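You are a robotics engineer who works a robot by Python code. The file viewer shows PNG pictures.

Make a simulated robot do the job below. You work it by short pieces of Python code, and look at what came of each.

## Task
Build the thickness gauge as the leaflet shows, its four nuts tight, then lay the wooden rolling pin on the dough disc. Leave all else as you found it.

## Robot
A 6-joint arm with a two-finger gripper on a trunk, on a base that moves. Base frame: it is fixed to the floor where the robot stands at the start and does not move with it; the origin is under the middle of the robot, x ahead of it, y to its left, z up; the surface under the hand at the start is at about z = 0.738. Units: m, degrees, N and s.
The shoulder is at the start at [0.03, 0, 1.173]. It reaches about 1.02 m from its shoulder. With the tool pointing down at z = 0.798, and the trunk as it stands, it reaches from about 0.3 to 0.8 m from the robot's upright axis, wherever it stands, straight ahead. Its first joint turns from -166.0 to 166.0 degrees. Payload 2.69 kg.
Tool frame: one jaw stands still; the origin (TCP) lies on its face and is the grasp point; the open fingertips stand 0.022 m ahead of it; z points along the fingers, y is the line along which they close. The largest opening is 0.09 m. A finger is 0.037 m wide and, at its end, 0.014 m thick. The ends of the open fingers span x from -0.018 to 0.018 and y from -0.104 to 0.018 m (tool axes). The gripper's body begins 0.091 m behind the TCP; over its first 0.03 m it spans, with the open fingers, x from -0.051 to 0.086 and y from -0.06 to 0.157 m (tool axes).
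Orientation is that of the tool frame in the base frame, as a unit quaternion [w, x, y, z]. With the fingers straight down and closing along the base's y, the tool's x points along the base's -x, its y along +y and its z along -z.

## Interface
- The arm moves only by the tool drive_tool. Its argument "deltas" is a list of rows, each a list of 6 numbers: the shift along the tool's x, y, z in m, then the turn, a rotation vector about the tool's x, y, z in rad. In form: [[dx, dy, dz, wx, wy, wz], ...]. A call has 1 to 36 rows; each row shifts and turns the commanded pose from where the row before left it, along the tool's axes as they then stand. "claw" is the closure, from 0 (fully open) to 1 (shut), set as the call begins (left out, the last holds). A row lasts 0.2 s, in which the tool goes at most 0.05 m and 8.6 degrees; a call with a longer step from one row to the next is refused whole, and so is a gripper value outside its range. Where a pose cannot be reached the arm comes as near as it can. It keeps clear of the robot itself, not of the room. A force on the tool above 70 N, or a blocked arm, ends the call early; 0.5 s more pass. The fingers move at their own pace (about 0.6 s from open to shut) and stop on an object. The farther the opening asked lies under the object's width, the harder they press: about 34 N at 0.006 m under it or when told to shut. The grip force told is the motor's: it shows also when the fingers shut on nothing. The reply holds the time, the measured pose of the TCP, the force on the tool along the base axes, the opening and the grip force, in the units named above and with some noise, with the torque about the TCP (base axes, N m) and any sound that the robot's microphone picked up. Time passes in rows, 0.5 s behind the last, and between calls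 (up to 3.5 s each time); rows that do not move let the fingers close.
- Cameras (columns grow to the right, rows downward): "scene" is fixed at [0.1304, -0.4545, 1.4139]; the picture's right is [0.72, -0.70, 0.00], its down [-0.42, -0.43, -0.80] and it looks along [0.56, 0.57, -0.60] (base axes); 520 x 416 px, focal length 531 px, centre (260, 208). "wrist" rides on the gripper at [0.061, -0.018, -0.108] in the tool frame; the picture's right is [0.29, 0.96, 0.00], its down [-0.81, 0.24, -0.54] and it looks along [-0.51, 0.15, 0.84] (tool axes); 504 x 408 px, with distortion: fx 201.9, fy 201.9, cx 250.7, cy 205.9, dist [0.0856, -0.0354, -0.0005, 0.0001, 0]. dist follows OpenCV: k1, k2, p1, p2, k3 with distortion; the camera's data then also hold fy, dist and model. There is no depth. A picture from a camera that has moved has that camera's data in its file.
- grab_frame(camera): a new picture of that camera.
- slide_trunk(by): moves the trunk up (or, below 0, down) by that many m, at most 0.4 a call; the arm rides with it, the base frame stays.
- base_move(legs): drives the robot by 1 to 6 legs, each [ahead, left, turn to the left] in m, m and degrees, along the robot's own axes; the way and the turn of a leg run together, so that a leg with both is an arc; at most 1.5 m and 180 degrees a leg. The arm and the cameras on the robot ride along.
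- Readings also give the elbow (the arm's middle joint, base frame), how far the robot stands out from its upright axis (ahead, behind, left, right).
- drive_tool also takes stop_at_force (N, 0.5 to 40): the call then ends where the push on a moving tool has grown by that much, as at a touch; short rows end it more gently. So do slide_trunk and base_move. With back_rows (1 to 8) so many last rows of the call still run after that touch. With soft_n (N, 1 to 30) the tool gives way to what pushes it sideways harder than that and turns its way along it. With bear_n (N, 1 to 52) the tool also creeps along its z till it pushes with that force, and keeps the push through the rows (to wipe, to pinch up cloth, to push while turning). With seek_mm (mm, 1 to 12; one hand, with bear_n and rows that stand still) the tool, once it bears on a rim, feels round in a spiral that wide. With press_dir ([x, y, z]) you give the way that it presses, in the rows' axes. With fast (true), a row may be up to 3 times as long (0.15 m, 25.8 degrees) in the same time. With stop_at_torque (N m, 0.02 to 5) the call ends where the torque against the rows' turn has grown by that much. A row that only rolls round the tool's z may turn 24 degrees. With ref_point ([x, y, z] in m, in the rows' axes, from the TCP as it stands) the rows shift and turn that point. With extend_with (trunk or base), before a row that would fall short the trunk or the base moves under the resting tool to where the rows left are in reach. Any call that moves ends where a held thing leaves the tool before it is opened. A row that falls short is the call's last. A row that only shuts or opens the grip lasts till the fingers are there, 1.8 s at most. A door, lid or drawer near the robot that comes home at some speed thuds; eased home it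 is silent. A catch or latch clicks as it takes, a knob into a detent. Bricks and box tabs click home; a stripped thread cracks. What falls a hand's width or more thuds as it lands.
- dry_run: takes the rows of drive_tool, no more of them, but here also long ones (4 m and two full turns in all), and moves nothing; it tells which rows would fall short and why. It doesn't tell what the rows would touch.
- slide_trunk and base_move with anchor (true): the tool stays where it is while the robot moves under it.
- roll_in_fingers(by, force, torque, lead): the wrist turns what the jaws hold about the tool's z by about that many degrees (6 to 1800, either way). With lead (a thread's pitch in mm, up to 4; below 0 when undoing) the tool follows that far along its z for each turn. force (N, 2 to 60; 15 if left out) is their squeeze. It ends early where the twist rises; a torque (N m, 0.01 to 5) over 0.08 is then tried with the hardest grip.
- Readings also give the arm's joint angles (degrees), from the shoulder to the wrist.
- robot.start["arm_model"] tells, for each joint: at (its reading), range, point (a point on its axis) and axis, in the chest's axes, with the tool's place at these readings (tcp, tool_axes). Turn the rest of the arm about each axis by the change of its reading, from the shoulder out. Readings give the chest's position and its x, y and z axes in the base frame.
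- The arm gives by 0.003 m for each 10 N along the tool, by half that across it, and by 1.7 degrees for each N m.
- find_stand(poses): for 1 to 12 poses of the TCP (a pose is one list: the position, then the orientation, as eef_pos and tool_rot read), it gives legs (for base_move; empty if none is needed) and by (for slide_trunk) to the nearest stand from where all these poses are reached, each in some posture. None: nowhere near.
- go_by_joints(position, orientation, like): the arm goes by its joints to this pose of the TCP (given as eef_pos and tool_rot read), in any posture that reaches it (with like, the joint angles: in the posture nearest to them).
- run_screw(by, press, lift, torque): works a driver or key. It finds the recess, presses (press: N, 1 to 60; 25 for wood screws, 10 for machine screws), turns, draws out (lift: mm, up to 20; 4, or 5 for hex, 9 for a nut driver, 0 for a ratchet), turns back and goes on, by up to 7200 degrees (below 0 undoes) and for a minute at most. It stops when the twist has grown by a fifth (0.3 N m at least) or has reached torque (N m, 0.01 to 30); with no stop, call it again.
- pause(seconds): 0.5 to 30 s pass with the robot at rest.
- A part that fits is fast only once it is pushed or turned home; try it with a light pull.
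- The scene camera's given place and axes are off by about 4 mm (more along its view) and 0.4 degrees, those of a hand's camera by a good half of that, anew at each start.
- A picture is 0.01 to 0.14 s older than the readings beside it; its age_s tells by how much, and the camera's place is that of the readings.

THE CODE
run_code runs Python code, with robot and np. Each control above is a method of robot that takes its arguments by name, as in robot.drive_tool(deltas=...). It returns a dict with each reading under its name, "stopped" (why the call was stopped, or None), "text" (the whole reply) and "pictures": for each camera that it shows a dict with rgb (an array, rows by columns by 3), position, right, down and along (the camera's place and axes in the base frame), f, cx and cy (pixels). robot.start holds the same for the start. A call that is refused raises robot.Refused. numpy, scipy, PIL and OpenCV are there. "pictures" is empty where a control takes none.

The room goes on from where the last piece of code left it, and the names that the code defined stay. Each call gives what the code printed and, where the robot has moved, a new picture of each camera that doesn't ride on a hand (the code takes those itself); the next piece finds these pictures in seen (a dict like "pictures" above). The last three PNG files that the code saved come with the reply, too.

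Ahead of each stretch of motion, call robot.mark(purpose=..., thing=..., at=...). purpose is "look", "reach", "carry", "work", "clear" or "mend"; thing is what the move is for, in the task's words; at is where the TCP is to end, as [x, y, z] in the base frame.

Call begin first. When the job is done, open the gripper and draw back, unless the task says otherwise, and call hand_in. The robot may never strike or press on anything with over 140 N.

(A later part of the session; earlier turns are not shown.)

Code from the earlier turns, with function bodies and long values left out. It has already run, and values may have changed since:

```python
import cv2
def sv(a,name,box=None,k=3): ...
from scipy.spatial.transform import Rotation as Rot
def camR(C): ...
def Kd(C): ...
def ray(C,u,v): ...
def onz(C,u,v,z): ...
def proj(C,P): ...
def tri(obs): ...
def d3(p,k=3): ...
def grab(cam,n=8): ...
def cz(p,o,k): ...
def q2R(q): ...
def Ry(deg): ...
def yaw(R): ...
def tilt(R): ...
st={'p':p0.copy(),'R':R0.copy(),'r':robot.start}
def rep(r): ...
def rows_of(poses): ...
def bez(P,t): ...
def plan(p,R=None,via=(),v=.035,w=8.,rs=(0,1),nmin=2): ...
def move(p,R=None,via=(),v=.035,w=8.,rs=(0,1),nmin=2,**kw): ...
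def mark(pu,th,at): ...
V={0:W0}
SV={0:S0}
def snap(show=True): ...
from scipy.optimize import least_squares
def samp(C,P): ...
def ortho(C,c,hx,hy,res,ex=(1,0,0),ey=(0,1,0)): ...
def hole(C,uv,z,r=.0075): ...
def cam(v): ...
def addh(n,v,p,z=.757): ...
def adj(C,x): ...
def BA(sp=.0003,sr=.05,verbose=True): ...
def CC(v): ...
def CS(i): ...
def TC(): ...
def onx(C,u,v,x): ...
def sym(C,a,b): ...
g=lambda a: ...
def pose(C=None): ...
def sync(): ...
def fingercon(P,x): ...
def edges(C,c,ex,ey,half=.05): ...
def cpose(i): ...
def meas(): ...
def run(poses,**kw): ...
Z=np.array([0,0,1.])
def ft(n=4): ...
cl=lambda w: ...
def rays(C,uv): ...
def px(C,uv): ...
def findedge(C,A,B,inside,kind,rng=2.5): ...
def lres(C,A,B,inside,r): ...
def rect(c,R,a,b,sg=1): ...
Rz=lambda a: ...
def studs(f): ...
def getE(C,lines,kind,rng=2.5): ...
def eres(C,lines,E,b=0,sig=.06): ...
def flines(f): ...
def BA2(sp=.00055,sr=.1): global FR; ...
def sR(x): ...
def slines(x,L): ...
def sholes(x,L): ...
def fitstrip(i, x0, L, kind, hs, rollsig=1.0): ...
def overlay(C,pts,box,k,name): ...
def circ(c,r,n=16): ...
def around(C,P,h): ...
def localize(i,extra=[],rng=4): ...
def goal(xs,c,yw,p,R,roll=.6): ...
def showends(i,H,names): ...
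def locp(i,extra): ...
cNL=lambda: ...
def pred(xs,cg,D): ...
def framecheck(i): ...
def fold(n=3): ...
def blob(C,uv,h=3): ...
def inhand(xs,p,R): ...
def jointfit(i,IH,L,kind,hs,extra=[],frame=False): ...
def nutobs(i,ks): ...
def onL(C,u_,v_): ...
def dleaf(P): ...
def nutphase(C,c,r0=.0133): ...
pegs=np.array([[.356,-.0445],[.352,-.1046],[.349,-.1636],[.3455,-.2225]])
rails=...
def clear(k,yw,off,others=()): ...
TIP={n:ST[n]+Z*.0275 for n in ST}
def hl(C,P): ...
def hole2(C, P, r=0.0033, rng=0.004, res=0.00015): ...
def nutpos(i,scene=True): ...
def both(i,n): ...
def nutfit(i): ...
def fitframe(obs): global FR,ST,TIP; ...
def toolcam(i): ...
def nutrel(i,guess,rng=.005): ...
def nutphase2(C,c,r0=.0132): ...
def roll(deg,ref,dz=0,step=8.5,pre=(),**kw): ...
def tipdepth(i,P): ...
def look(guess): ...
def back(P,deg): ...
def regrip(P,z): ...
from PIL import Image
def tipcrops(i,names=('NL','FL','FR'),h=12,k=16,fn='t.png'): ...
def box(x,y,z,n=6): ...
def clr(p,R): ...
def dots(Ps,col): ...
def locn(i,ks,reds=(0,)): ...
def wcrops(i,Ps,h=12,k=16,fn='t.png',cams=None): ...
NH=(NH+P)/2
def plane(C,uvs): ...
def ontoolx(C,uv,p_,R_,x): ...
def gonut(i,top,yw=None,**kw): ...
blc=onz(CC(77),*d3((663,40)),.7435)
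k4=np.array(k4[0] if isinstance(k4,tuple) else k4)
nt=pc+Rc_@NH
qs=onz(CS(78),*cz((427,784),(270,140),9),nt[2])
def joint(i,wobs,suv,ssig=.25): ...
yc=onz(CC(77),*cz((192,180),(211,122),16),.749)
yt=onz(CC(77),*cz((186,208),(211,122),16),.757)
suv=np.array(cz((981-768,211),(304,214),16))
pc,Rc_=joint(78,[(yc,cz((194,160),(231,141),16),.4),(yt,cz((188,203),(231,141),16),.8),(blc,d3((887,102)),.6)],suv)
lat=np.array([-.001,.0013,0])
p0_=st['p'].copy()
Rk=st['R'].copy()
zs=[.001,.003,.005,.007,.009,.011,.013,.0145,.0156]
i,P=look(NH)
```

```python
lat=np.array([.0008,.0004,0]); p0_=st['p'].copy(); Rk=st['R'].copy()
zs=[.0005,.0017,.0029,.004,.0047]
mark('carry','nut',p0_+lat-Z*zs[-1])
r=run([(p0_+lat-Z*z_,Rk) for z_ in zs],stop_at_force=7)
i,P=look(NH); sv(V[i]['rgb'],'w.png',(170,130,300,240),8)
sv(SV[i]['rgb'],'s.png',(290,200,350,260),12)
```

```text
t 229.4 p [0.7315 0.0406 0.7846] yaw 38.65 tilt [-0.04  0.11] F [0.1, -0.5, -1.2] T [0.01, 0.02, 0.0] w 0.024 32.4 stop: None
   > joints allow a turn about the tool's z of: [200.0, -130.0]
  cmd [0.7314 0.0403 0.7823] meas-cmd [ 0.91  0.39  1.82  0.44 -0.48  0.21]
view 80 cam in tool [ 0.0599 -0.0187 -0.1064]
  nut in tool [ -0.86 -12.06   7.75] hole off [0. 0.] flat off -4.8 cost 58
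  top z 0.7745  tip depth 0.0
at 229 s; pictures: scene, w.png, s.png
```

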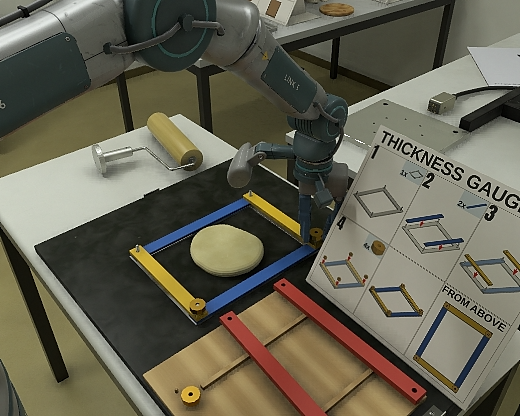

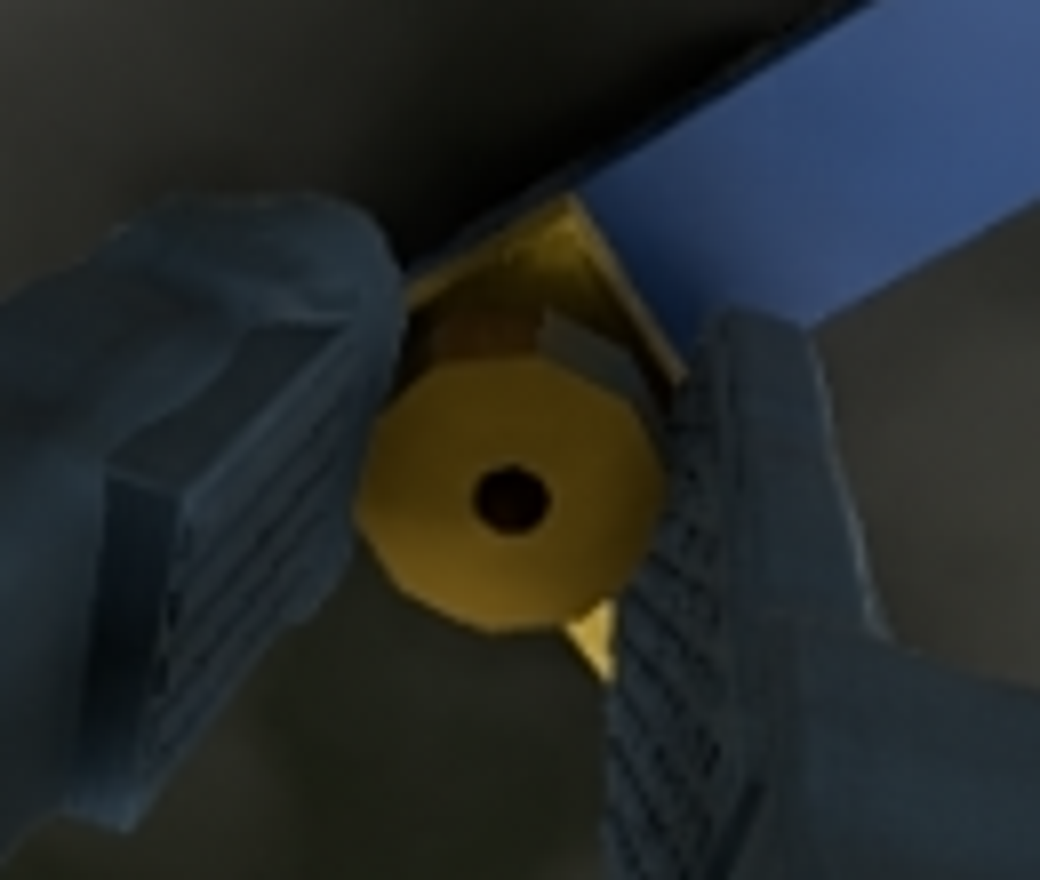

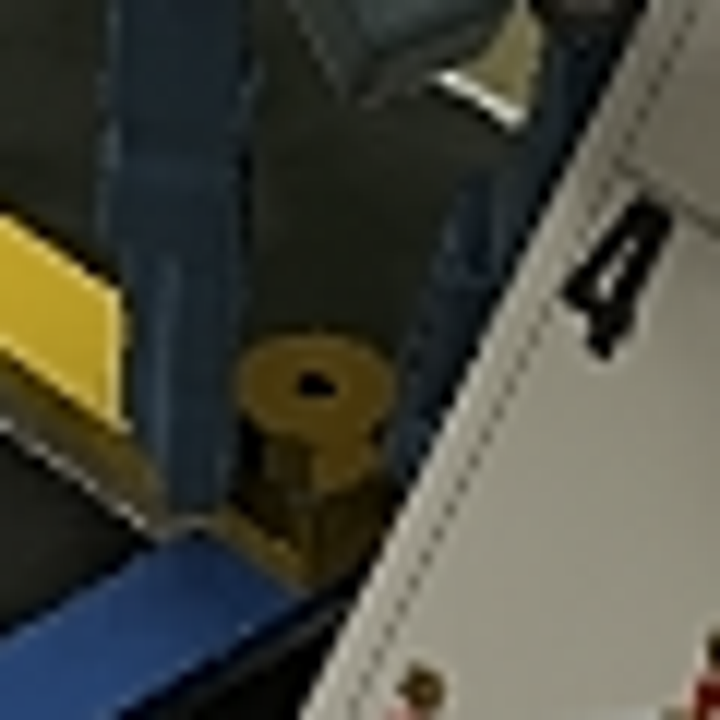

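```python
st['p']=st['p']+Z*.0025
p0_=st['p'].copy(); zs=[.001,.002,.0027,.0034]
mark('carry','nut',p0_-Z*zs[-1])
r=run([(p0_-Z*z_,Rk) for z_ in zs],stop_at_force=3)
i,P=look(NH); sv(np.clip(V[i]['rgb']*2,0,255),'w.png',(170,130,300,240),8)
print(onz(CS(i),*np.array(proj(CS(i),hole2(CS(i),np.r_[TIP['FR'][:2],.7747]))).ravel()[:2],.7747)-TIP['FR'])
```

```text
t 230.7 p [0.7319 0.0421 0.7811] yaw 38.65 tilt [0.07 0.15] F [1.3, -0.7, -2.4] T [0.09, 0.01, 0.04] w 0.024 31.8 stop: stopped in row 4: the force on the tool changed by as much as was asked; the commanded pose now lies on the row's line, as far along as the tool got
   > joints allow a turn about the tool's z of: [200.0, -130.0]
   > stopped in row 4: the force on the tool changed by as much as was asked; the commanded pose now lies on the row's line, as far along as the tool got
  cmd [0.7314 0.0403 0.7814] meas-cmd [ 0.79  1.22 -0.09  0.36 -0.4   0.21]
  cmd now [0.7314 0.0403 0.7813]
view 81 cam in tool [ 0.0613 -0.0188 -0.108 ]
  nut in tool [ -0.62 -12.11   7.5 ] hole off [0. 0.] flat off -4.6 cost 61
  top z 0.7738  tip depth 5.2
[0.0011 0.0007 0.0041]
at 231 s; pictures: scene, w.png
```

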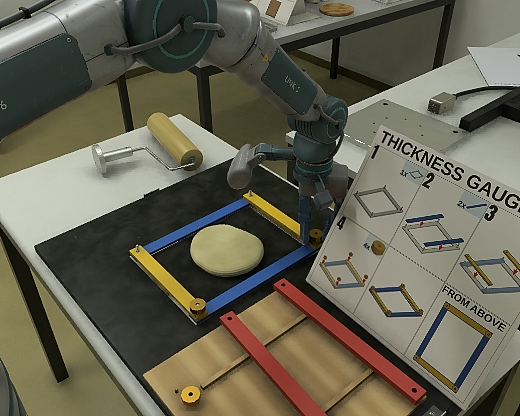

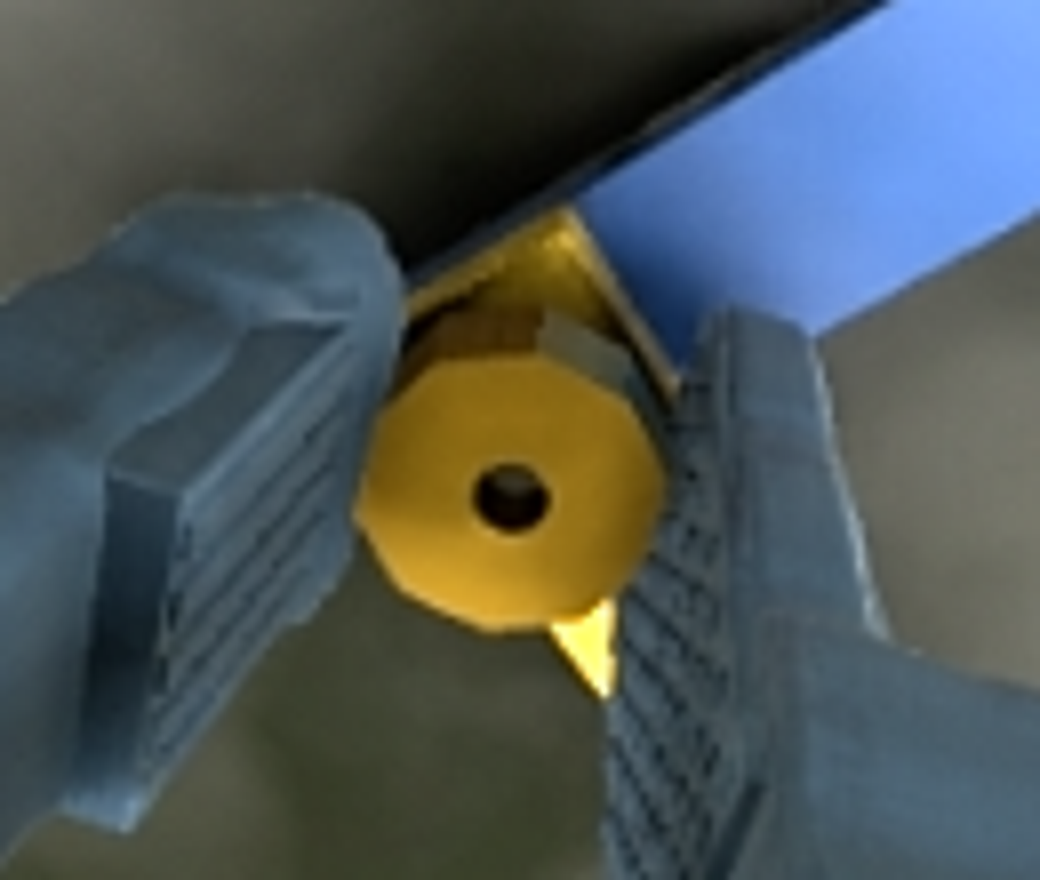

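```python
def leafshift(i,j=77):
    a=SV[j]['rgb'][150:330,385:500].mean(2).astype(np.float32); b=SV[i]['rgb'][150:330,385:500].mean(2).astype(np.float32)
    return np.round(cv2.phaseCorrelate(a,b,cv2.createHanningWindow(a.shape[::-1],cv2.CV_32F))[0],2)
def endat(deg,P):
    c=st['p']+st['R']@np.r_[P[:2],0]; return c-st['R']@Rot.from_rotvec([0,0,np.radians(deg)]).as_matrix()@np.r_[P[:2],0]
mark('work','nut',endat(124,P))
r=roll(124,[P[0],P[1],0],dz=.0005,step=7,stop_at_torque=.2,stop_at_force=6)
i,P=look(P); print(leafshift(i)); tot=st.get('got'); print(tot)
sv(SV[i]['rgb'],'s.png',(230,100,400,280),6)
```

```text
t 234.9 p [0.7505 0.0332 0.7819] yaw -85.22 tilt [0.08 0.08] F [-2.3, -3.3, -0.6] T [0.03, -0.03, 0.04] w 0.024 31.8 stop: None
   > joints allow a turn about the tool's z of: [80.0, -260.0]
  cmd [0.7514 0.0327 0.7807] meas-cmd [-0.79  0.6   1.05  0.53 -0.27  0.46]
view 82 cam in tool [ 0.0608 -0.0176 -0.1073]
  nut in tool [ -0.61 -12.11   7.48] hole off [0. 0.] flat off -4.5 cost 71
  top z 0.7742  tip depth 5.0
[-0.   -0.01]
None
at 235 s; pictures: scene, s.png
```

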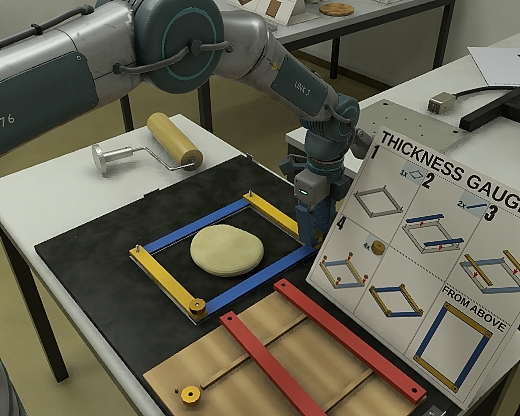

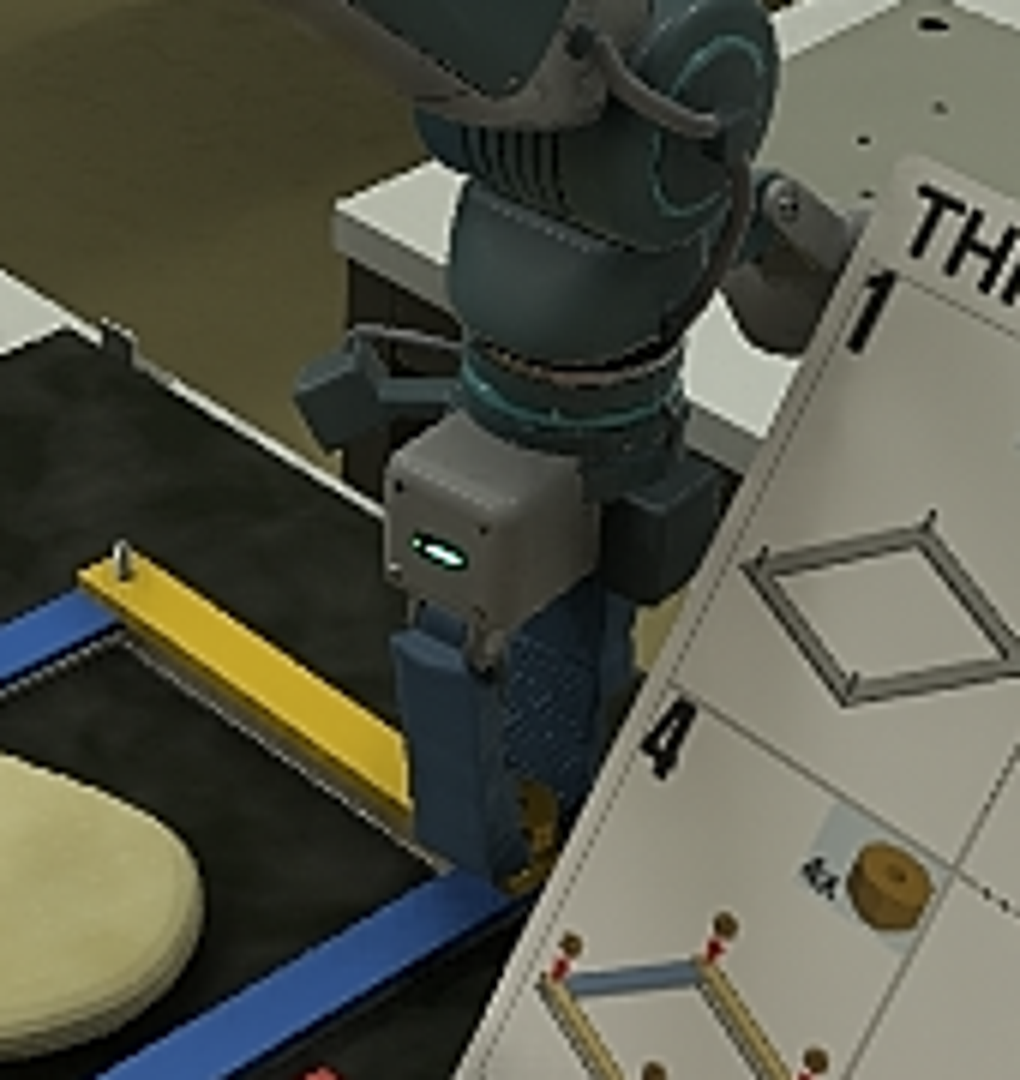

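```python
tot=124
def stroke(P,db,df,z,step=8.5,tq=.2,**kw):
    mark('work','nut',endat(-db,P))
    i,P=back(P,db); i,P=regrip(P,z)
    y0=yaw(st['R']); mark('work','nut',endat(df,P))
    r=roll(df,[P[0],P[1],0],dz=.0004*df/252,step=step,stop_at_torque=tq,**kw)
    i,P=look(P); return i,P,r,(y0-yaw(st['R']))%360
i,P,r,g_=stroke(P,125,125,.7800,stop_at_force=9); tot+=g_
print(tot,leafshift(i))
sv(np.clip(V[i]['rgb']*1.5,0,255),'w.png',(170,130,300,240),6)
```

```text
t 238.4 p [0.7278 0.0446 0.7832] yaw 39.77 tilt [0. 0.] F [-0.1, 0.8, -0.7] T [-0.03, 0.02, -0.01] w 0.0339 0.1 stop: None
   > joints allow a turn about the tool's z of: [200.0, -130.0]
  cmd [0.7274 0.0444 0.7823] meas-cmd [ 0.85 -0.12  0.36  0.4  -0.36  0.44]
view 83 cam in tool [ 0.0604 -0.0192 -0.1066]
  nut in tool [ -0.2  -16.57   8.05] hole off [0. 0.] flat off 12.9 cost 73
  top z 0.7746  tip depth 5.0
t 239.0 p [0.7306 0.0426 0.7805] yaw 39.62 tilt [0.07 0.15] F [-1.0, -1.0, -0.4] T [0.01, -0.02, 0.01] w 0.0339 0.0 stop: None
   > joints allow a turn about the tool's z of: [200.0, -130.0]
  cmd [0.7306 0.0418 0.78  ] meas-cmd [ 0.74  0.45  0.16  0.32 -0.29  0.24]
t 239.5 p [0.731  0.0414 0.7807] yaw 39.62 tilt [0.18 0.19] F [1.6, 0.0, 1.5] T [0.09, 0.05, -0.01] w 0.0251 18.0 stop: None
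   > mean force: [0.54, -0.27, 0.19]
   > joints allow a turn about the tool's z of: [200.0, -130.0]
  cmd [0.7306 0.0418 0.78  ] meas-cmd [ 0.92 -0.57  0.76  0.48 -0.4   0.19]
view 84 cam in tool [ 0.0604 -0.0185 -0.1078]
  nut in tool [  0.65 -12.82   6.01] hole off [0. 0.] flat off 12.6 cost 34
  top z 0.7740  tip depth 4.8
t 243.2 p [0.7506 0.0335 0.7798] yaw -85.38 tilt [0.07 0.25] F [0.4, 1.2, 1.3] T [0.0, -0.08, -0.02] w 0.0248 32.1 stop: None
   > joints allow a turn about the tool's z of: [80.0, -260.0]
  cmd [0.751  0.0317 0.7797] meas-cmd [-0.2   1.46  0.37  0.55 -0.19  0.32]
view 85 cam in tool [ 0.06   -0.0176 -0.1082]
  nut in tool [  0.36 -12.6    5.8 ] hole off [0. 0.] flat off 14.5 cost 31
  top z 0.7743  tip depth 4.7
248.998185350469 [-0.   -0.01]
at 243 s; pictures: scene, w.png
```

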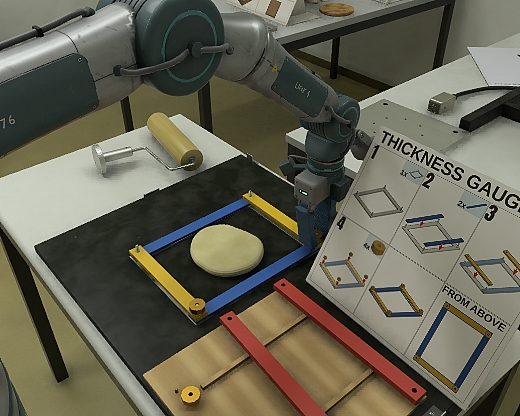

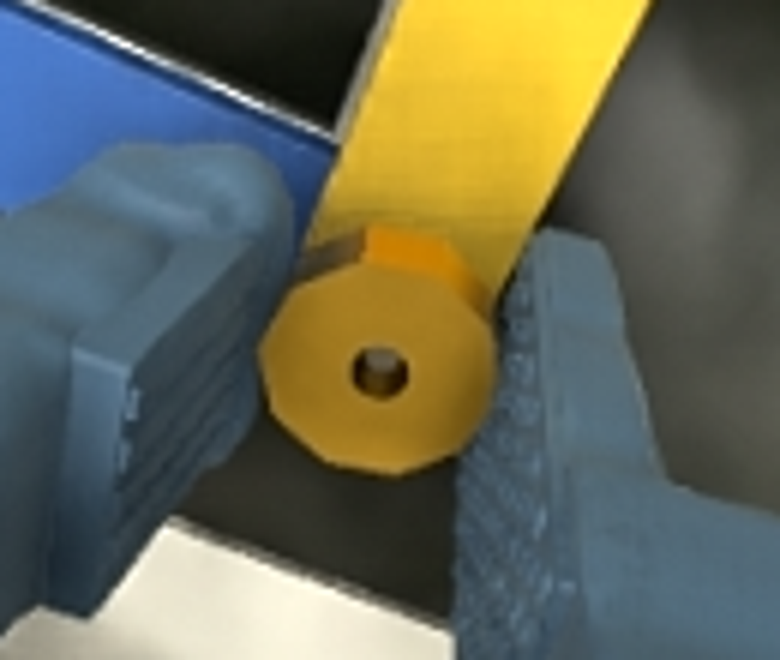

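```python
import io,contextlib
def loop(P,tot,n,d,z,chk=None,**kw):
    for _ in range(n):
        buf=io.StringIO()
        with contextlib.redirect_stdout(buf):
            i,P,r,g_=stroke(P,d,d,z,**kw)
        tot+=g_; c=st['p']+st['R']@P
        L_=buf.getvalue().splitlines()
        print('\n'.join(l for l in L_ if l.startswith('t ') or 'nut in' in l or 'top z' in l or ('>' in l and 'joints allow' not in l and 'mean force' not in l)))
        print('== total %.0f'%tot,np.round(c,4),leafshift(i))
        if r['stopped'] or (chk and not chk(c,i)): break
    return i,P,r,tot
i,P,r,tot=loop(P,tot,4,125,.7800,chk=lambda c,i:c[1]>.0295 and np.abs(leafshift(i)).max()<.3,stop_at_force=9)
sv(np.clip(V[i]['rgb']*1.5,0,255),'w.png',(170,130,300,240),6)
```

```text
t 246.4 p [0.728 0.046 0.781] yaw 39.73 tilt [-0.11 -0.04] F [-0.3, -0.5, -0.2] T [0.01, 0.01, 0.0] w 0.034 0.0 stop: None
  nut in tool [ -0.09 -16.56   6.53] hole off [0.15 0.  ] flat off -5.0 cost 48
  top z 0.7743  tip depth 4.5
t 247.1 p [0.7302 0.0441 0.7793] yaw 39.52 tilt [-0.15  0.07] F [-0.7, 0.5, 0.5] T [-0.02, -0.01, -0.02] w 0.034 0.0 stop: None
t 247.6 p [0.7324 0.0431 0.7797] yaw 39.73 tilt [-0.04  0.11] F [0.8, -0.6, 1.3] T [0.04, 0.06, 0.07] w 0.026 20.0 stop: None
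  nut in tool [  0.14 -13.11   6.07] hole off [0. 0.] flat off -4.8 cost 25
  top z 0.7739  tip depth 4.4
t 251.6 p [0.751  0.0339 0.7794] yaw -85.38 tilt [0.07 0.25] F [1.3, -1.3, -2.7] T [-0.02, -0.08, 0.03] w 0.0257 33.5 stop: None
  nut in tool [  0.01 -12.95   6.11] hole off [0. 0.] flat off -4.5 cost 32
  top z 0.7740  tip depth 4.3
== total 374 [0.7384 0.0326 0.7741] [-0.01 -0.01]
t 254.7 p [0.7272 0.0464 0.7831] yaw 39.77 tilt [-0.12  0.32] F [-0.5, 0.7, 0.5] T [0.0, 0.01, -0.03] w 0.0336 0.0 stop: None
  nut in tool [ -0.37 -17.71   8.64] hole off [0.15 0.  ] flat off 12.8 cost 56
  top z 0.7737  tip depth 4.3
t 255.3 p [0.7307 0.0431 0.78  ] yaw 39.62 tilt [-0.05  0.47] F [0.5, 0.2, -0.3] T [0.01, 0.03, 0.02] w 0.0336 0.1 stop: None
t 256.2 p [0.7309 0.0428 0.7803] yaw 39.62 tilt [-0.16  0.43] F [2.3, -1.3, 0.2] T [0.07, 0.12, -0.01] w 0.0258 33.4 stop: None
  nut in tool [ -0.22 -12.99   5.77] hole off [0. 0.] flat off 12.2 cost 32
  top z 0.7742  tip depth 4.3
t 259.8 p [0.7521 0.0349 0.7799] yaw -85.54 tilt [0.16 0.17] F [-1.9, 0.0, 2.0] T [-0.01, -0.08, 0.0] w 0.0258 33.3 stop: None
  nut in tool [ -0.22 -12.94   5.84] hole off [0. 0.] flat off 11.6 cost 29
  top z 0.7740  tip depth 4.0
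== total 499 [0.7387 0.033  0.7741] [-0.   -0.01]
t 263.3 p [0.728  0.0461 0.7789] yaw 39.62 tilt [-0.15  0.07] F [-0.6, 0.1, -0.3] T [0.01, -0.02, 0.01] w 0.0336 0.1 stop: None
  nut in tool [ -0.07 -17.33   5.98] hole off [0.15 0.  ] flat off -8.3 cost 33
  top z 0.7732  tip depth 3.9
t 263.8 p [0.7296 0.0424 0.7808] yaw 39.62 tilt [-0.22  0.28] F [0.7, 1.0, -0.3] T [0.04, 0.02, 0.05] w 0.0336 0.1 stop: None
t 264.6 p [0.7289 0.0413 0.7805] yaw 39.52 tilt [-0.01  0.36] F [-0.4, 0.0, 0.3] T [0.01, 0.02, -0.02] w 0.0246 26.5 stop: None
  nut in tool [ -0.89 -12.49   7.83] hole off [0. 0.] flat off -7.6 cost 42
  top z 0.7722  tip depth 3.9
t 268.3 p [0.7516 0.0347 0.7813] yaw -85.54 tilt [-0.17  0.16] F [-2.9, -3.2, 1.7] T [-0.04, -0.1, 0.06] w 0.0241 19.7 stop: None
  nut in tool [ -1.04 -12.24   8.18] hole off [ 0.   -0.15] flat off -13.3 cost 60
  top z 0.7729  tip depth 3.9
== total 624 [0.7388 0.0324 0.773 ] [-0.   -0.02]
t 272.0 p [0.7278 0.0451 0.7794] yaw 40.13 tilt [0. 0.] F [0.5, 0.4, 0.1] T [0.0, 0.0, -0.01] w 0.034 0.0 stop: None
  nut in tool [  0.22 -16.74   8.25] hole off [0. 0.] flat off 4.4 cost 73
  top z 0.7720  tip depth 3.5
t 272.7 p [0.7293 0.0433 0.7796] yaw 39.77 tilt [-0.04  0.11] F [-0.7, -1.0, 0.7] T [0.02, 0.02, -0.01] w 0.034 0.1 stop: None
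t 273.4 p [0.7322 0.0418 0.7806] yaw 39.77 tilt [0.28 0.22] F [0.5, -0.3, 2.0] T [-0.03, -0.04, 0.02] w 0.025 29.7 stop: None
  nut in tool [  0.06 -12.68   8.3 ] hole off [0.15 0.  ] flat off 4.5 cost 49
  top z 0.7717  tip depth 3.6
t 277.1 p [0.7513 0.0332 0.7806] yaw -85.22 tilt [-0.01  0.16] F [0.0, 0.4, 1.4] T [-0.02, -0.1, -0.01] w 0.0246 28.7 stop: None
  nut in tool [ -0.38 -12.49   8.3 ] hole off [ 0.15 -0.15] flat off 6.7 cost 51
  top z 0.7722  tip depth 3.2
== total 749 [0.7381 0.0316 0.7723] [-0.   -0.01]
at 277 s; pictures: scene, w.png
```

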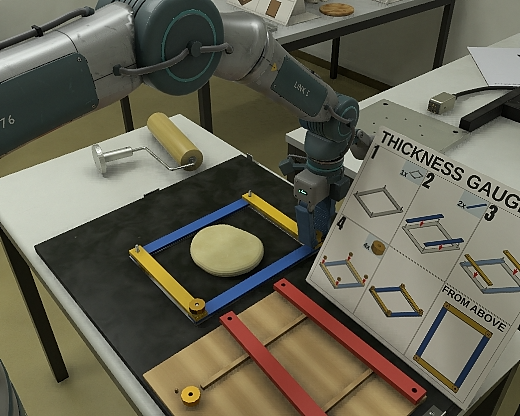

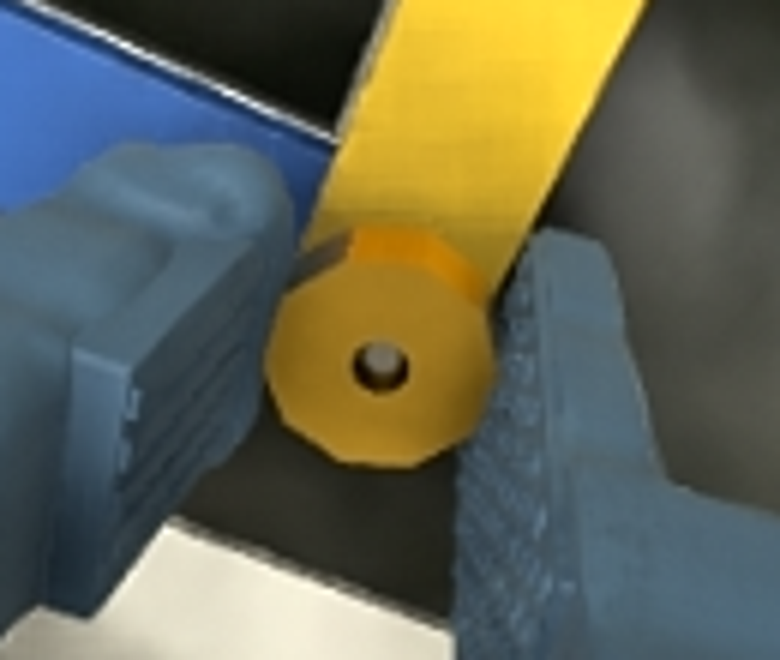

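```python
def stroke(P,db,df,z,step=8.5,tq=.2,**kw):
    mark('work','nut',endat(-db,P))
    i,P=back(P,db); i,P=regrip(P,st['p'][2]-(P[2]-z) if z<.1 else z)
    y0=yaw(st['R']); mark('work','nut',endat(df,P))
    r=roll(df,[P[0],P[1],0],dz=.0006*df/252,step=step,stop_at_torque=tq,**kw)
    i,P=look(P); return i,P,r,(y0-yaw(st['R']))%360
i,P,r,tot=loop(P,tot,4,125,.0077,chk=lambda c,i:c[1]>.0295 and np.abs(leafshift(i)).max()<.3,stop_at_force=9)
sv(np.clip(V[i]['rgb']*1.5,0,255),'w.png',(170,130,300,240),6)
```

```text
t 280.1 p [0.7276 0.0453 0.7809] yaw 39.88 tilt [-0.04  0.11] F [-1.0, -0.1, -0.5] T [0.01, 0.01, 0.01] w 0.0336 0.1 stop: None
  nut in tool [ -0.61 -16.62   7.77] hole off [0.15 0.  ] flat off -11.6 cost 50
  top z 0.7732  tip depth 3.1
t 281.1 p [0.7297 0.044  0.7805] yaw 39.77 tilt [-0.15  0.07] F [-1.7, 1.5, 1.5] T [0.0, 0.03, -0.01] w 0.0336 0.2 stop: None
t 282.6 p [0.7301 0.0435 0.7802] yaw 39.88 tilt [0.14 0.29] F [-2.0, 0.7, 1.8] T [0.22, 0.15, 0.04] w 0.0254 32.9 stop: None
  nut in tool [ -0.36 -12.88   7.63] hole off [0. 0.] flat off -12.6 cost 34
  top z 0.7733  tip depth 3.4
t 286.3 p [0.7523 0.0343 0.7792] yaw -85.54 tilt [-0.17  0.16] F [-3.9, 0.2, -0.2] T [-0.02, -0.13, 0.03] w 0.0254 33.2 stop: None
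  nut in tool [ -0.52 -12.95   7.77] hole off [0.15 0.  ] flat off -12.5 cost 24
  top z 0.7717  tip depth 3.0
== total 874 [0.7389 0.0324 0.7718] [ 0.   -0.01]
t 289.2 p [0.7279 0.0464 0.7809] yaw 39.99 tilt [-0.03 -0.25] F [-0.8, -0.2, 0.9] T [0.0, 0.01, 0.0] w 0.0337 0.2 stop: None
  nut in tool [ -0.51 -16.83   8.49] hole off [0.3 0. ] flat off 5.3 cost 61
  top z 0.7719  tip depth 2.6
t 290.0 p [0.7292 0.0431 0.7795] yaw 39.77 tilt [-0.04  0.11] F [-1.6, 1.1, -0.4] T [0.03, 0.03, -0.02] w 0.0337 0.0 stop: None
t 290.5 p [0.7296 0.0428 0.7794] yaw 39.88 tilt [0.03 0.25] F [-1.7, 1.7, 1.0] T [0.11, 0.09, -0.02] w 0.0257 21.3 stop: None
  nut in tool [ -0.01 -13.05   6.99] hole off [0.15 0.  ] flat off 5.4 cost 34
  top z 0.7726  tip depth 2.9
t 294.1 p [0.7508 0.0346 0.7796] yaw -85.38 tilt [-0.08  0.08] F [-2.4, 0.1, -0.4] T [-0.01, -0.06, -0.03] w 0.0257 33.2 stop: None
  nut in tool [ -0.19 -12.97   7.35] hole off [0.15 0.  ] flat off 5.1 cost 36
  top z 0.7720  tip depth 2.8
== total 999 [0.7379 0.0327 0.7721] [-0.   -0.01]
t 297.2 p [0.7301 0.0455 0.78  ] yaw 39.99 tilt [-0.11 -0.04] F [-0.6, -0.1, -0.9] T [0.0, 0.04, 0.02] w 0.0334 0.1 stop: None
  nut in tool [  0.76 -16.02   8.94] hole off [0.15 0.  ] flat off -14.2 cost 52
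  top z 0.7717  tip depth 2.5
t 297.9 p [0.7301 0.0445 0.7793] yaw 39.88 tilt [ 0.04 -0.11] F [-0.4, 0.0, 0.3] T [-0.04, 0.0, -0.02] w 0.0334 0.0 stop: None
t 298.4 p [0.7296 0.0435 0.7808] yaw 39.77 tilt [-0.04  0.11] F [2.2, -1.3, 0.9] T [0.07, 0.08, -0.04] w 0.0255 18.7 stop: None
  nut in tool [ -0.9  -12.77   8.01] hole off [0.15 0.  ] flat off -14.5 cost 31
  top z 0.7714  tip depth 2.5
t 301.9 p [0.7494 0.0392 0.7788] yaw -67.57 tilt [-0.03  0.16] F [-1.5, 0.1, 1.7] T [0.1, -0.07, -0.14] w 0.0239 20.1 stop: stopped in row 15: the torque grew by the amount asked; the commanded pose is now the measured one
   > stopped in row 15: the torque grew by the amount asked; the commanded pose is now the measured one
  nut in tool [ -0.92 -12.22   7.76] hole off [ 0.15 -0.15] flat off 13.7 cost 66
  top z 0.7708  tip depth 2.4
== total 1106 [0.7377 0.0335 0.7709] [-0.01 -0.01]
at 302 s; pictures: scene, w.png
```

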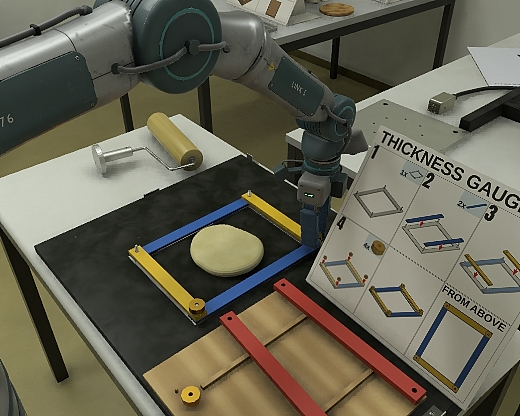

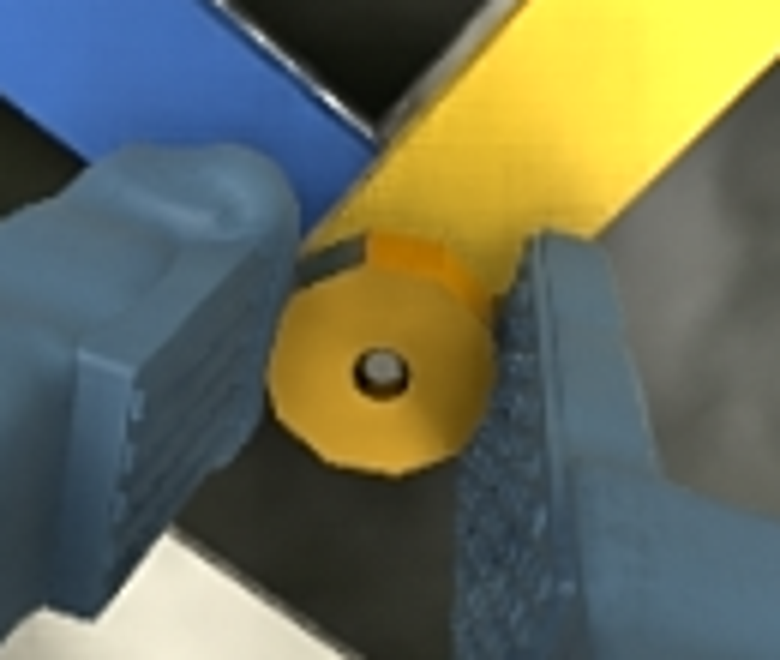

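```python
def snug(P,deg):
    i0=len(V)-1; _,f0=nutrel(i0,P); y0=yaw(st['R'])
    mark('work','nut',endat(deg,P))
    r=roll(deg,[P[0],P[1],0],step=3,pre=[(0,0,0),(0,0,0)],claw=cl(.016),stop_at_torque=.65)
    i,P=look(P); _,f1=nutrel(i,P); g_=(y0-yaw(st['R']))%360
    print('hand turned %.1f, slip %.1f, nut turned %.1f'%(g_,(f1-f0+9)%36-9,g_-((f1-f0+9)%36-9)))
    return i,P,r
i,P,r=snug(P,18)
print(tipcrops(i,('NL','FL')),leafshift(i))
```

```text
nut in tool [ -0.91 -12.22   7.74] hole off [ 0.15 -0.15] flat off 13.6 cost 67
t 305.5 p [0.7501 0.0359 0.7777] yaw -84.00 tilt [0.07 0.25] F [-1.0, 1.1, -0.2] T [0.07, -0.17, 0.43] w 0.0239 33.7 stop: None
   > joints allow a turn about the tool's z of: [80.0, -260.0]
  cmd [0.7499 0.0354 0.7786] meas-cmd [ 0.58  0.39  0.71  0.39 -0.01  1.46]
view 107 cam in tool [ 0.0607 -0.0168 -0.1107]
  nut in tool [ -1.65 -12.2    8.06] hole off [0.15 0.  ] flat off 10.8 cost 59
  top z 0.7712  tip depth 2.4
  nut in tool [ -1.65 -12.2    8.06] hole off [0.15 0.  ] flat off 10.8 cost 59
hand turned 18.0, slip -2.9, nut turned 20.9
{'NL': (125, 233), 'FL': (238, 178)} [-0.   -0.01]
at 305 s; pictures: scene, t.png
```

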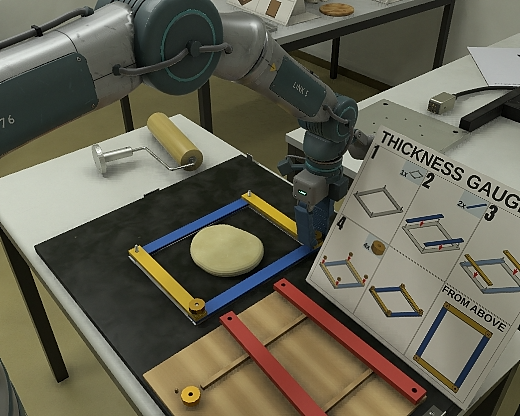

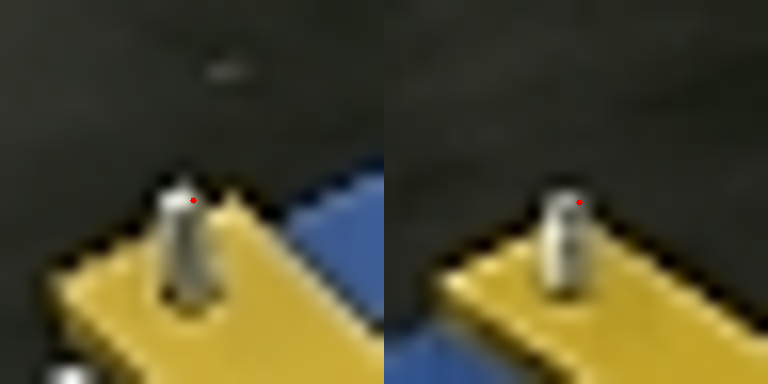

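```python
for j in (56,57,59,60,62,63,65,66,68,69,70,71):
    print(j,round(yaw(pose(CC(j))[1]),1),end=' '); Pj,_=nutrel(j,np.array([0,-.013,.0075]))
for j in (105,106,107):
    print(j,round(yaw(pose(CC(j))[1]),1),end=' '); Pj,_=nutrel(j,np.array([0,-.013,.0075])); print(tipdepth(j,Pj))
Image.fromarray(np.hstack([np.array(Image.fromarray(np.clip(V[j]['rgb'][150:220,200:270]*1.3,0,255).astype(np.uint8)).resize((490,490),Image.BICUBIC)) for j in (71,106,107)])).save('w.png')
```

```text
56 119.3   nut in tool [ -0.86 -12.94   5.01] hole off [0. 0.] flat off -2.4 cost 24
57 -132.8   nut in tool [  0.56 -12.3    4.84] hole off [0. 0.] flat off -13.5 cost 46
59 119.5   nut in tool [ -0.1  -13.01   6.47] hole off [0. 0.] flat off -12.9 cost 18
60 -133.0   nut in tool [ -0.3  -12.91   6.72] hole off [0.15 0.  ] flat off -12.6 cost 50
62 119.3   nut in tool [  0.03 -12.89   6.05] hole off [0.15 0.  ] flat off -12.3 cost 18
63 -133.1   nut in tool [ -0.28 -12.27   6.71] hole off [ 0.15 -0.15] flat off 13.1 cost 44
65 119.3   nut in tool [  0.89 -13.11   7.61] hole off [0.3 0. ] flat off 14.8 cost 22
66 -132.9   nut in tool [  1.01 -12.94   7.46] hole off [0.3 0. ] flat off 15.8 cost 67
68 119.0   nut in tool [ -0.37 -12.88   8.7 ] hole off [ 0.3  -0.15] flat off 15.0 cost 38
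69 32.9   nut in tool [ -0.03 -12.17   9.21] hole off [ 0.3  -0.15] flat off 5.1 cost 80
70 10.2   nut in tool [  0.2  -12.36   9.08] hole off [ 0.3  -0.15] flat off -2.3 cost 54
71 -5.2   nut in tool [  0.77 -12.96   8.33] hole off [0.3 0. ] flat off -16.3 cost 29
105 39.4   nut in tool [ -0.89 -12.78   7.99] hole off [0.15 0.  ] flat off -14.5 cost 31
0.0025
106 -67.8   nut in tool [ -0.93 -12.22   7.76] hole off [ 0.15 -0.15] flat off 13.6 cost 66
0.0024000000000000002
107 -84.3   nut in tool [ -1.64 -12.2    8.05] hole off [0.15 0.  ] flat off 10.7 cost 59
0.0024000000000000002
at 305 s; pictures: w.png
```

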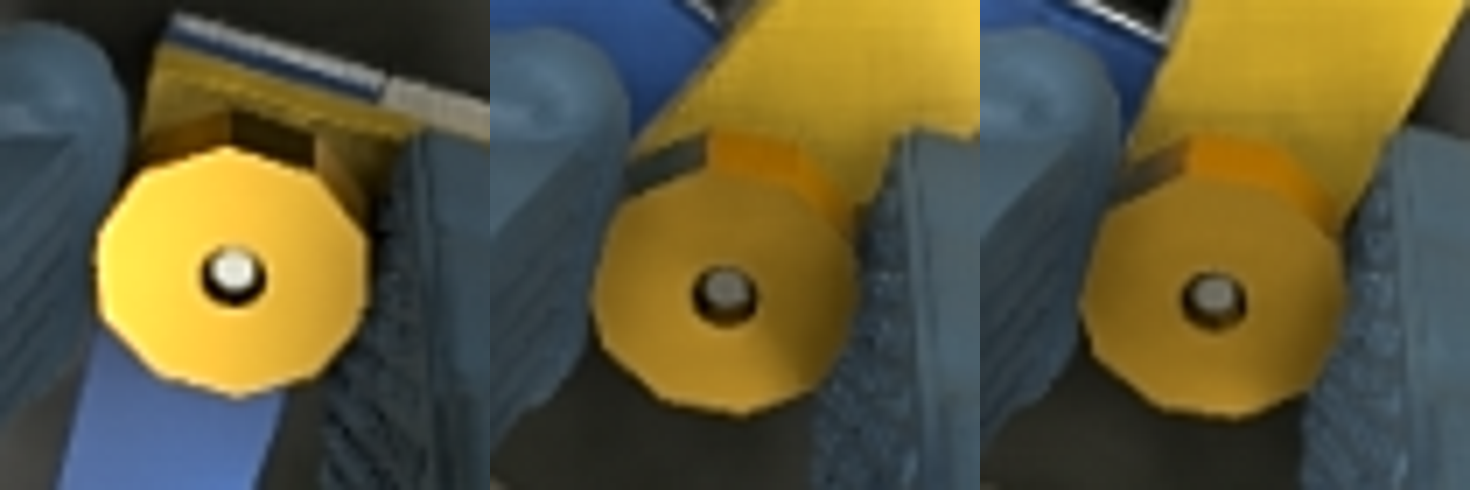

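```python
def snug(P,deg,pre=2):
    i0=len(V)-1; _,f0=nutrel(i0,P); y0=yaw(pose(CC(i0))[1])
    mark('work','nut',endat(deg,P))
    r=roll(deg,[P[0],P[1],0],step=3,pre=[(0,0,0)]*pre,claw=cl(.016),stop_at_torque=.65)
    i,P=look(P); _,f1=nutrel(i,P); g_=(y0-yaw(pose(CC(i))[1]))%360; sl=(f0-f1+6)%36-6
    print('hand turned %.1f, slip %.1f, nut turned %.1f'%(g_,sl,g_-sl))
    return i,P,r
i,P,r=snug(P,5,0)
print(tipcrops(i,('NL','FL')),leafshift(i))
```

```text
nut in tool [ -1.65 -12.2    8.06] hole off [0.15 0.  ] flat off 10.8 cost 59
t 306.3 p [0.7512 0.036  0.7788] yaw -88.70 tilt [0.32 0.17] F [-1.9, 0.5, 0.8] T [0.08, -0.05, 0.46] w 0.0244 33.6 stop: None
   > joints allow a turn about the tool's z of: [80.0, -260.0]
  cmd [0.7507 0.0347 0.7793] meas-cmd [ 0.22 -0.1   0.31  0.75 -0.22  1.76]
view 108 cam in tool [ 0.0581 -0.0185 -0.1092]
  nut in tool [ -1.14 -12.36   7.87] hole off [ 0.3  -0.15] flat off 8.8 cost 44
  top z 0.7717  tip depth 2.2
  nut in tool [ -1.13 -12.36   7.85] hole off [ 0.3  -0.15] flat off 8.7 cost 44
hand turned 4.7, slip 2.0, nut turned 2.7
{'NL': (125, 233), 'FL': (238, 178)} [-0.   -0.01]
at 306 s; pictures: scene, t.png
```

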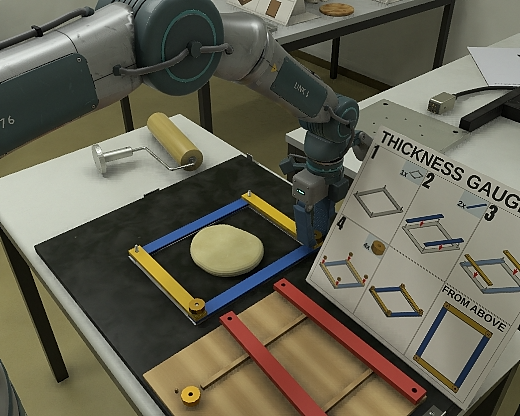

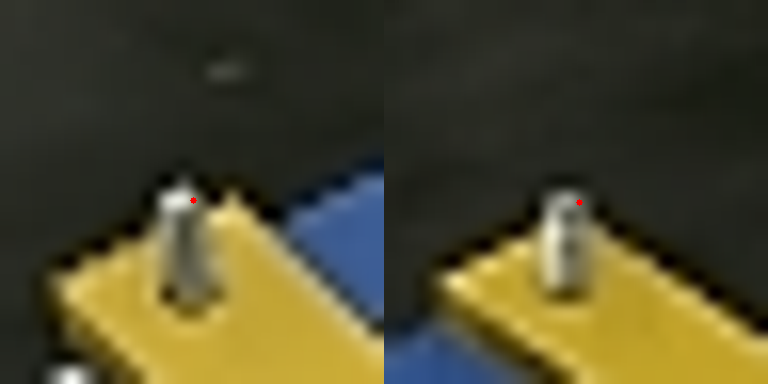

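```python
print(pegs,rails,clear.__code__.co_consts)
for k in (2,4):
    print('nut',k)
    for yw in range(-130,131,10):
        print(yw,[round(clear(k,yw,o_/1000)*1000,1) for o_ in (-12,-9,-6,-3,0,3,6,9,12)])
```

```text
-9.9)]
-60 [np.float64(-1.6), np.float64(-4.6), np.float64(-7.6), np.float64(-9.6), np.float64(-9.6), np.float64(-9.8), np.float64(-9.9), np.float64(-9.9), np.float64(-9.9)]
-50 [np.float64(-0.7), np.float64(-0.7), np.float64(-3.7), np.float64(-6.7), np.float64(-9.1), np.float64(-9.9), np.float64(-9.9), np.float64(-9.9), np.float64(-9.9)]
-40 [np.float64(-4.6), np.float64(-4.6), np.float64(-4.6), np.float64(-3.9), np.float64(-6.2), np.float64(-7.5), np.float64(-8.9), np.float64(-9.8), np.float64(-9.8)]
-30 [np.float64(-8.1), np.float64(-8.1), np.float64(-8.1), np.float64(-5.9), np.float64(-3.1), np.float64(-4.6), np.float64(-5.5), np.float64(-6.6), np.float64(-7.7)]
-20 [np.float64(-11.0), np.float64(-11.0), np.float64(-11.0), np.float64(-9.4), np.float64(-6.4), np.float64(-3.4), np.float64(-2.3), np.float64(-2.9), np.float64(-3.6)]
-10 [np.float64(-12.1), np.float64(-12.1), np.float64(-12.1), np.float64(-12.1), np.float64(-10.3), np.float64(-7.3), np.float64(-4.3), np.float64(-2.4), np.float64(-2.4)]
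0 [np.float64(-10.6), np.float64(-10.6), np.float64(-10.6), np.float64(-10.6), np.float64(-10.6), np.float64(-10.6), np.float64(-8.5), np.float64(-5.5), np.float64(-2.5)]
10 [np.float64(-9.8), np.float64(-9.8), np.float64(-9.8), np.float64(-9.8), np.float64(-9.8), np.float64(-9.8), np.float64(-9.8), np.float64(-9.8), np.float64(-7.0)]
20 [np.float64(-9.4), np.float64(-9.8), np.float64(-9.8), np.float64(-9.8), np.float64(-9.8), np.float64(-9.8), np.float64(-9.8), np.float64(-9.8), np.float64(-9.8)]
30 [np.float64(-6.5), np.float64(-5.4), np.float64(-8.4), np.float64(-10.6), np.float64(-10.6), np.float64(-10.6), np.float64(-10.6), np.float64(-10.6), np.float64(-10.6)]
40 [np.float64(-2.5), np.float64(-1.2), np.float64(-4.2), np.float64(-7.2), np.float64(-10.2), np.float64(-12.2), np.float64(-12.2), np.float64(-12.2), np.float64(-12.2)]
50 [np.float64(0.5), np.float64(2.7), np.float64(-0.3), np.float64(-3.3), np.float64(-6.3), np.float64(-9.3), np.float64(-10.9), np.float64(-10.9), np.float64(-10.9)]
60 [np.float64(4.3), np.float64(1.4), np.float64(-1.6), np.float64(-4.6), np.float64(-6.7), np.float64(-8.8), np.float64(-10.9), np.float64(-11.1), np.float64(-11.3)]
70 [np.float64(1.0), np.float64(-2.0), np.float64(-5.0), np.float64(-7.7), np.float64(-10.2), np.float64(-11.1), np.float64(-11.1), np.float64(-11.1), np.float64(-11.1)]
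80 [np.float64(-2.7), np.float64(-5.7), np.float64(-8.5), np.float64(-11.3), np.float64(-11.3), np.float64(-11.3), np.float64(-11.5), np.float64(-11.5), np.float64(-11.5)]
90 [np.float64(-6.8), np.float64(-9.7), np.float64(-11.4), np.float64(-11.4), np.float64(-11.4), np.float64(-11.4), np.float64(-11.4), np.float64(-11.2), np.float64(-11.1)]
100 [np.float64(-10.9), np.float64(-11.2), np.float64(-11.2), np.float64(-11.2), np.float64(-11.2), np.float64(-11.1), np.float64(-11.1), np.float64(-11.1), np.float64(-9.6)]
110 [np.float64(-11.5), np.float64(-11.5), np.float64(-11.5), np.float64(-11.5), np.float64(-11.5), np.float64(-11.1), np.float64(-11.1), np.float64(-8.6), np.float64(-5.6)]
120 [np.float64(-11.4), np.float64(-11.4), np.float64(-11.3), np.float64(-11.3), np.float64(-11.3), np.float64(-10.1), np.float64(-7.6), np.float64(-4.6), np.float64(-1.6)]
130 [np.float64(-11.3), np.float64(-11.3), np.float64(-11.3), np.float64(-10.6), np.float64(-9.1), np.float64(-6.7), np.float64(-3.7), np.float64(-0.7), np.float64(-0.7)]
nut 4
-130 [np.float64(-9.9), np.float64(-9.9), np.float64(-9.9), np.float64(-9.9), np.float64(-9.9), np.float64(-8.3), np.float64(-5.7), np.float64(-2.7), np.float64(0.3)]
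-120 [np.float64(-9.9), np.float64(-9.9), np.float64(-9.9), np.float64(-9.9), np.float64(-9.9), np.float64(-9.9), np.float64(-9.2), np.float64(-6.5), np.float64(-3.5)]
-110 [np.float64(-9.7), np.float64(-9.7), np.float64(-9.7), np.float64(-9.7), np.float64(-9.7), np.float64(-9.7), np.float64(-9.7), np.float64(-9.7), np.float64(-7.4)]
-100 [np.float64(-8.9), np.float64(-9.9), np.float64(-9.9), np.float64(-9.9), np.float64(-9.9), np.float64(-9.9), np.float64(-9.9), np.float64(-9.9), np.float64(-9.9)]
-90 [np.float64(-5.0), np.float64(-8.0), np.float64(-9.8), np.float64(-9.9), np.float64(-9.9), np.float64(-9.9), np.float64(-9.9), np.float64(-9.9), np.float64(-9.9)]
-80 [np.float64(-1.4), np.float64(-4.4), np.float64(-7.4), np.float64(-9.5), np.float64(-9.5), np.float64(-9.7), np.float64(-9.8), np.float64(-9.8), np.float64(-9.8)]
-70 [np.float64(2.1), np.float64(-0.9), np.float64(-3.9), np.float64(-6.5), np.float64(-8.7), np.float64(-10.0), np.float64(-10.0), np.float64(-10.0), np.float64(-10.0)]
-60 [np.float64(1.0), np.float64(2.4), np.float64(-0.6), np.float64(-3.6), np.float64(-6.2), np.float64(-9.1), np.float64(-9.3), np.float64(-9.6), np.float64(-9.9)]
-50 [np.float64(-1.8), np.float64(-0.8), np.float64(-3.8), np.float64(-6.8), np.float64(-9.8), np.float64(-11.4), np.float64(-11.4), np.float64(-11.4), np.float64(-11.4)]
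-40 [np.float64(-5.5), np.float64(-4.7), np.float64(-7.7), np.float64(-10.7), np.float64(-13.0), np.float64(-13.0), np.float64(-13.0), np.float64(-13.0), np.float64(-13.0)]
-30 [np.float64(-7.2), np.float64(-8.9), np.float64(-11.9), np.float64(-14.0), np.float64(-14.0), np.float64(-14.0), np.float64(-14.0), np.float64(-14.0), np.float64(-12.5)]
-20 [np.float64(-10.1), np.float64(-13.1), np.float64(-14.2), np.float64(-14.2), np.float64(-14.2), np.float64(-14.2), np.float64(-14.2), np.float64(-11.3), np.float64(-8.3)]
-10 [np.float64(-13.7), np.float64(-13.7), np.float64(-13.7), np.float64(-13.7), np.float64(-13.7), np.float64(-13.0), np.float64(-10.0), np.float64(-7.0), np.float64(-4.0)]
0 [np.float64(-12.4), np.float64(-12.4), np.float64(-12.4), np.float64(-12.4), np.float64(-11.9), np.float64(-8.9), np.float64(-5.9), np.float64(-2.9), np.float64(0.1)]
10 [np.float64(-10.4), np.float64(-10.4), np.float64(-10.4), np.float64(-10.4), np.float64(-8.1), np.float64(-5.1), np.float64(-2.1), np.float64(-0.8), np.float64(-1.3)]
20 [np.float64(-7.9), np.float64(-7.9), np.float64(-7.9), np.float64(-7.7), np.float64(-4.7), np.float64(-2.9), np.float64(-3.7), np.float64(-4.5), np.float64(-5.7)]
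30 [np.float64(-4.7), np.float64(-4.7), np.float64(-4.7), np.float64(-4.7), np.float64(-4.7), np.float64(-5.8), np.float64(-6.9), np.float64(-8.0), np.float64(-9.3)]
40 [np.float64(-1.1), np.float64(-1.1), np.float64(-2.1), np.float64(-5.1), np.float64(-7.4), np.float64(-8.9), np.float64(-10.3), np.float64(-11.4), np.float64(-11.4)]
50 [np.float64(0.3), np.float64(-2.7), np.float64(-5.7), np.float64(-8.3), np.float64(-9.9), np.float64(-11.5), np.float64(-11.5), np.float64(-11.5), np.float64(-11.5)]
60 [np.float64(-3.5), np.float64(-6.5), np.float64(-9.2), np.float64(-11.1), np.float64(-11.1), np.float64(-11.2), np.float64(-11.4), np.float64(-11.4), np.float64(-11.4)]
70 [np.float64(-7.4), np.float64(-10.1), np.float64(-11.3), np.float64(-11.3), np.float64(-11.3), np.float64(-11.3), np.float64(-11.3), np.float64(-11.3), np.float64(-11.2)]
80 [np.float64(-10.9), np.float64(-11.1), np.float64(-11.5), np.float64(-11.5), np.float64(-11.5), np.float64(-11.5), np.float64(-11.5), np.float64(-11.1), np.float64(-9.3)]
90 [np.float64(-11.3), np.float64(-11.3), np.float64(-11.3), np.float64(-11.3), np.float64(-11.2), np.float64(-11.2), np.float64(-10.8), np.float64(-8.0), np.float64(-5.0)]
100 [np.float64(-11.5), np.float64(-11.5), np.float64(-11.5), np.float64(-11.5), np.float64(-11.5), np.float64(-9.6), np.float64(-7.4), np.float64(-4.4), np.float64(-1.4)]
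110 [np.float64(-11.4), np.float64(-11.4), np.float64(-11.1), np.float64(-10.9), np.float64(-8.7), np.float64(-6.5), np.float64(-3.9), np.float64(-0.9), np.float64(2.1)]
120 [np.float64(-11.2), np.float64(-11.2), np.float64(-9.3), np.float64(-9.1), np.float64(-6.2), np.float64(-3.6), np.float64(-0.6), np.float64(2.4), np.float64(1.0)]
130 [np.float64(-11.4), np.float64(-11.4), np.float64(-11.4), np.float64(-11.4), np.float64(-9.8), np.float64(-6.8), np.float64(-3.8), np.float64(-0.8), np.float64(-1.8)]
at 306 s; pictures: none, as the robot has not moved
```

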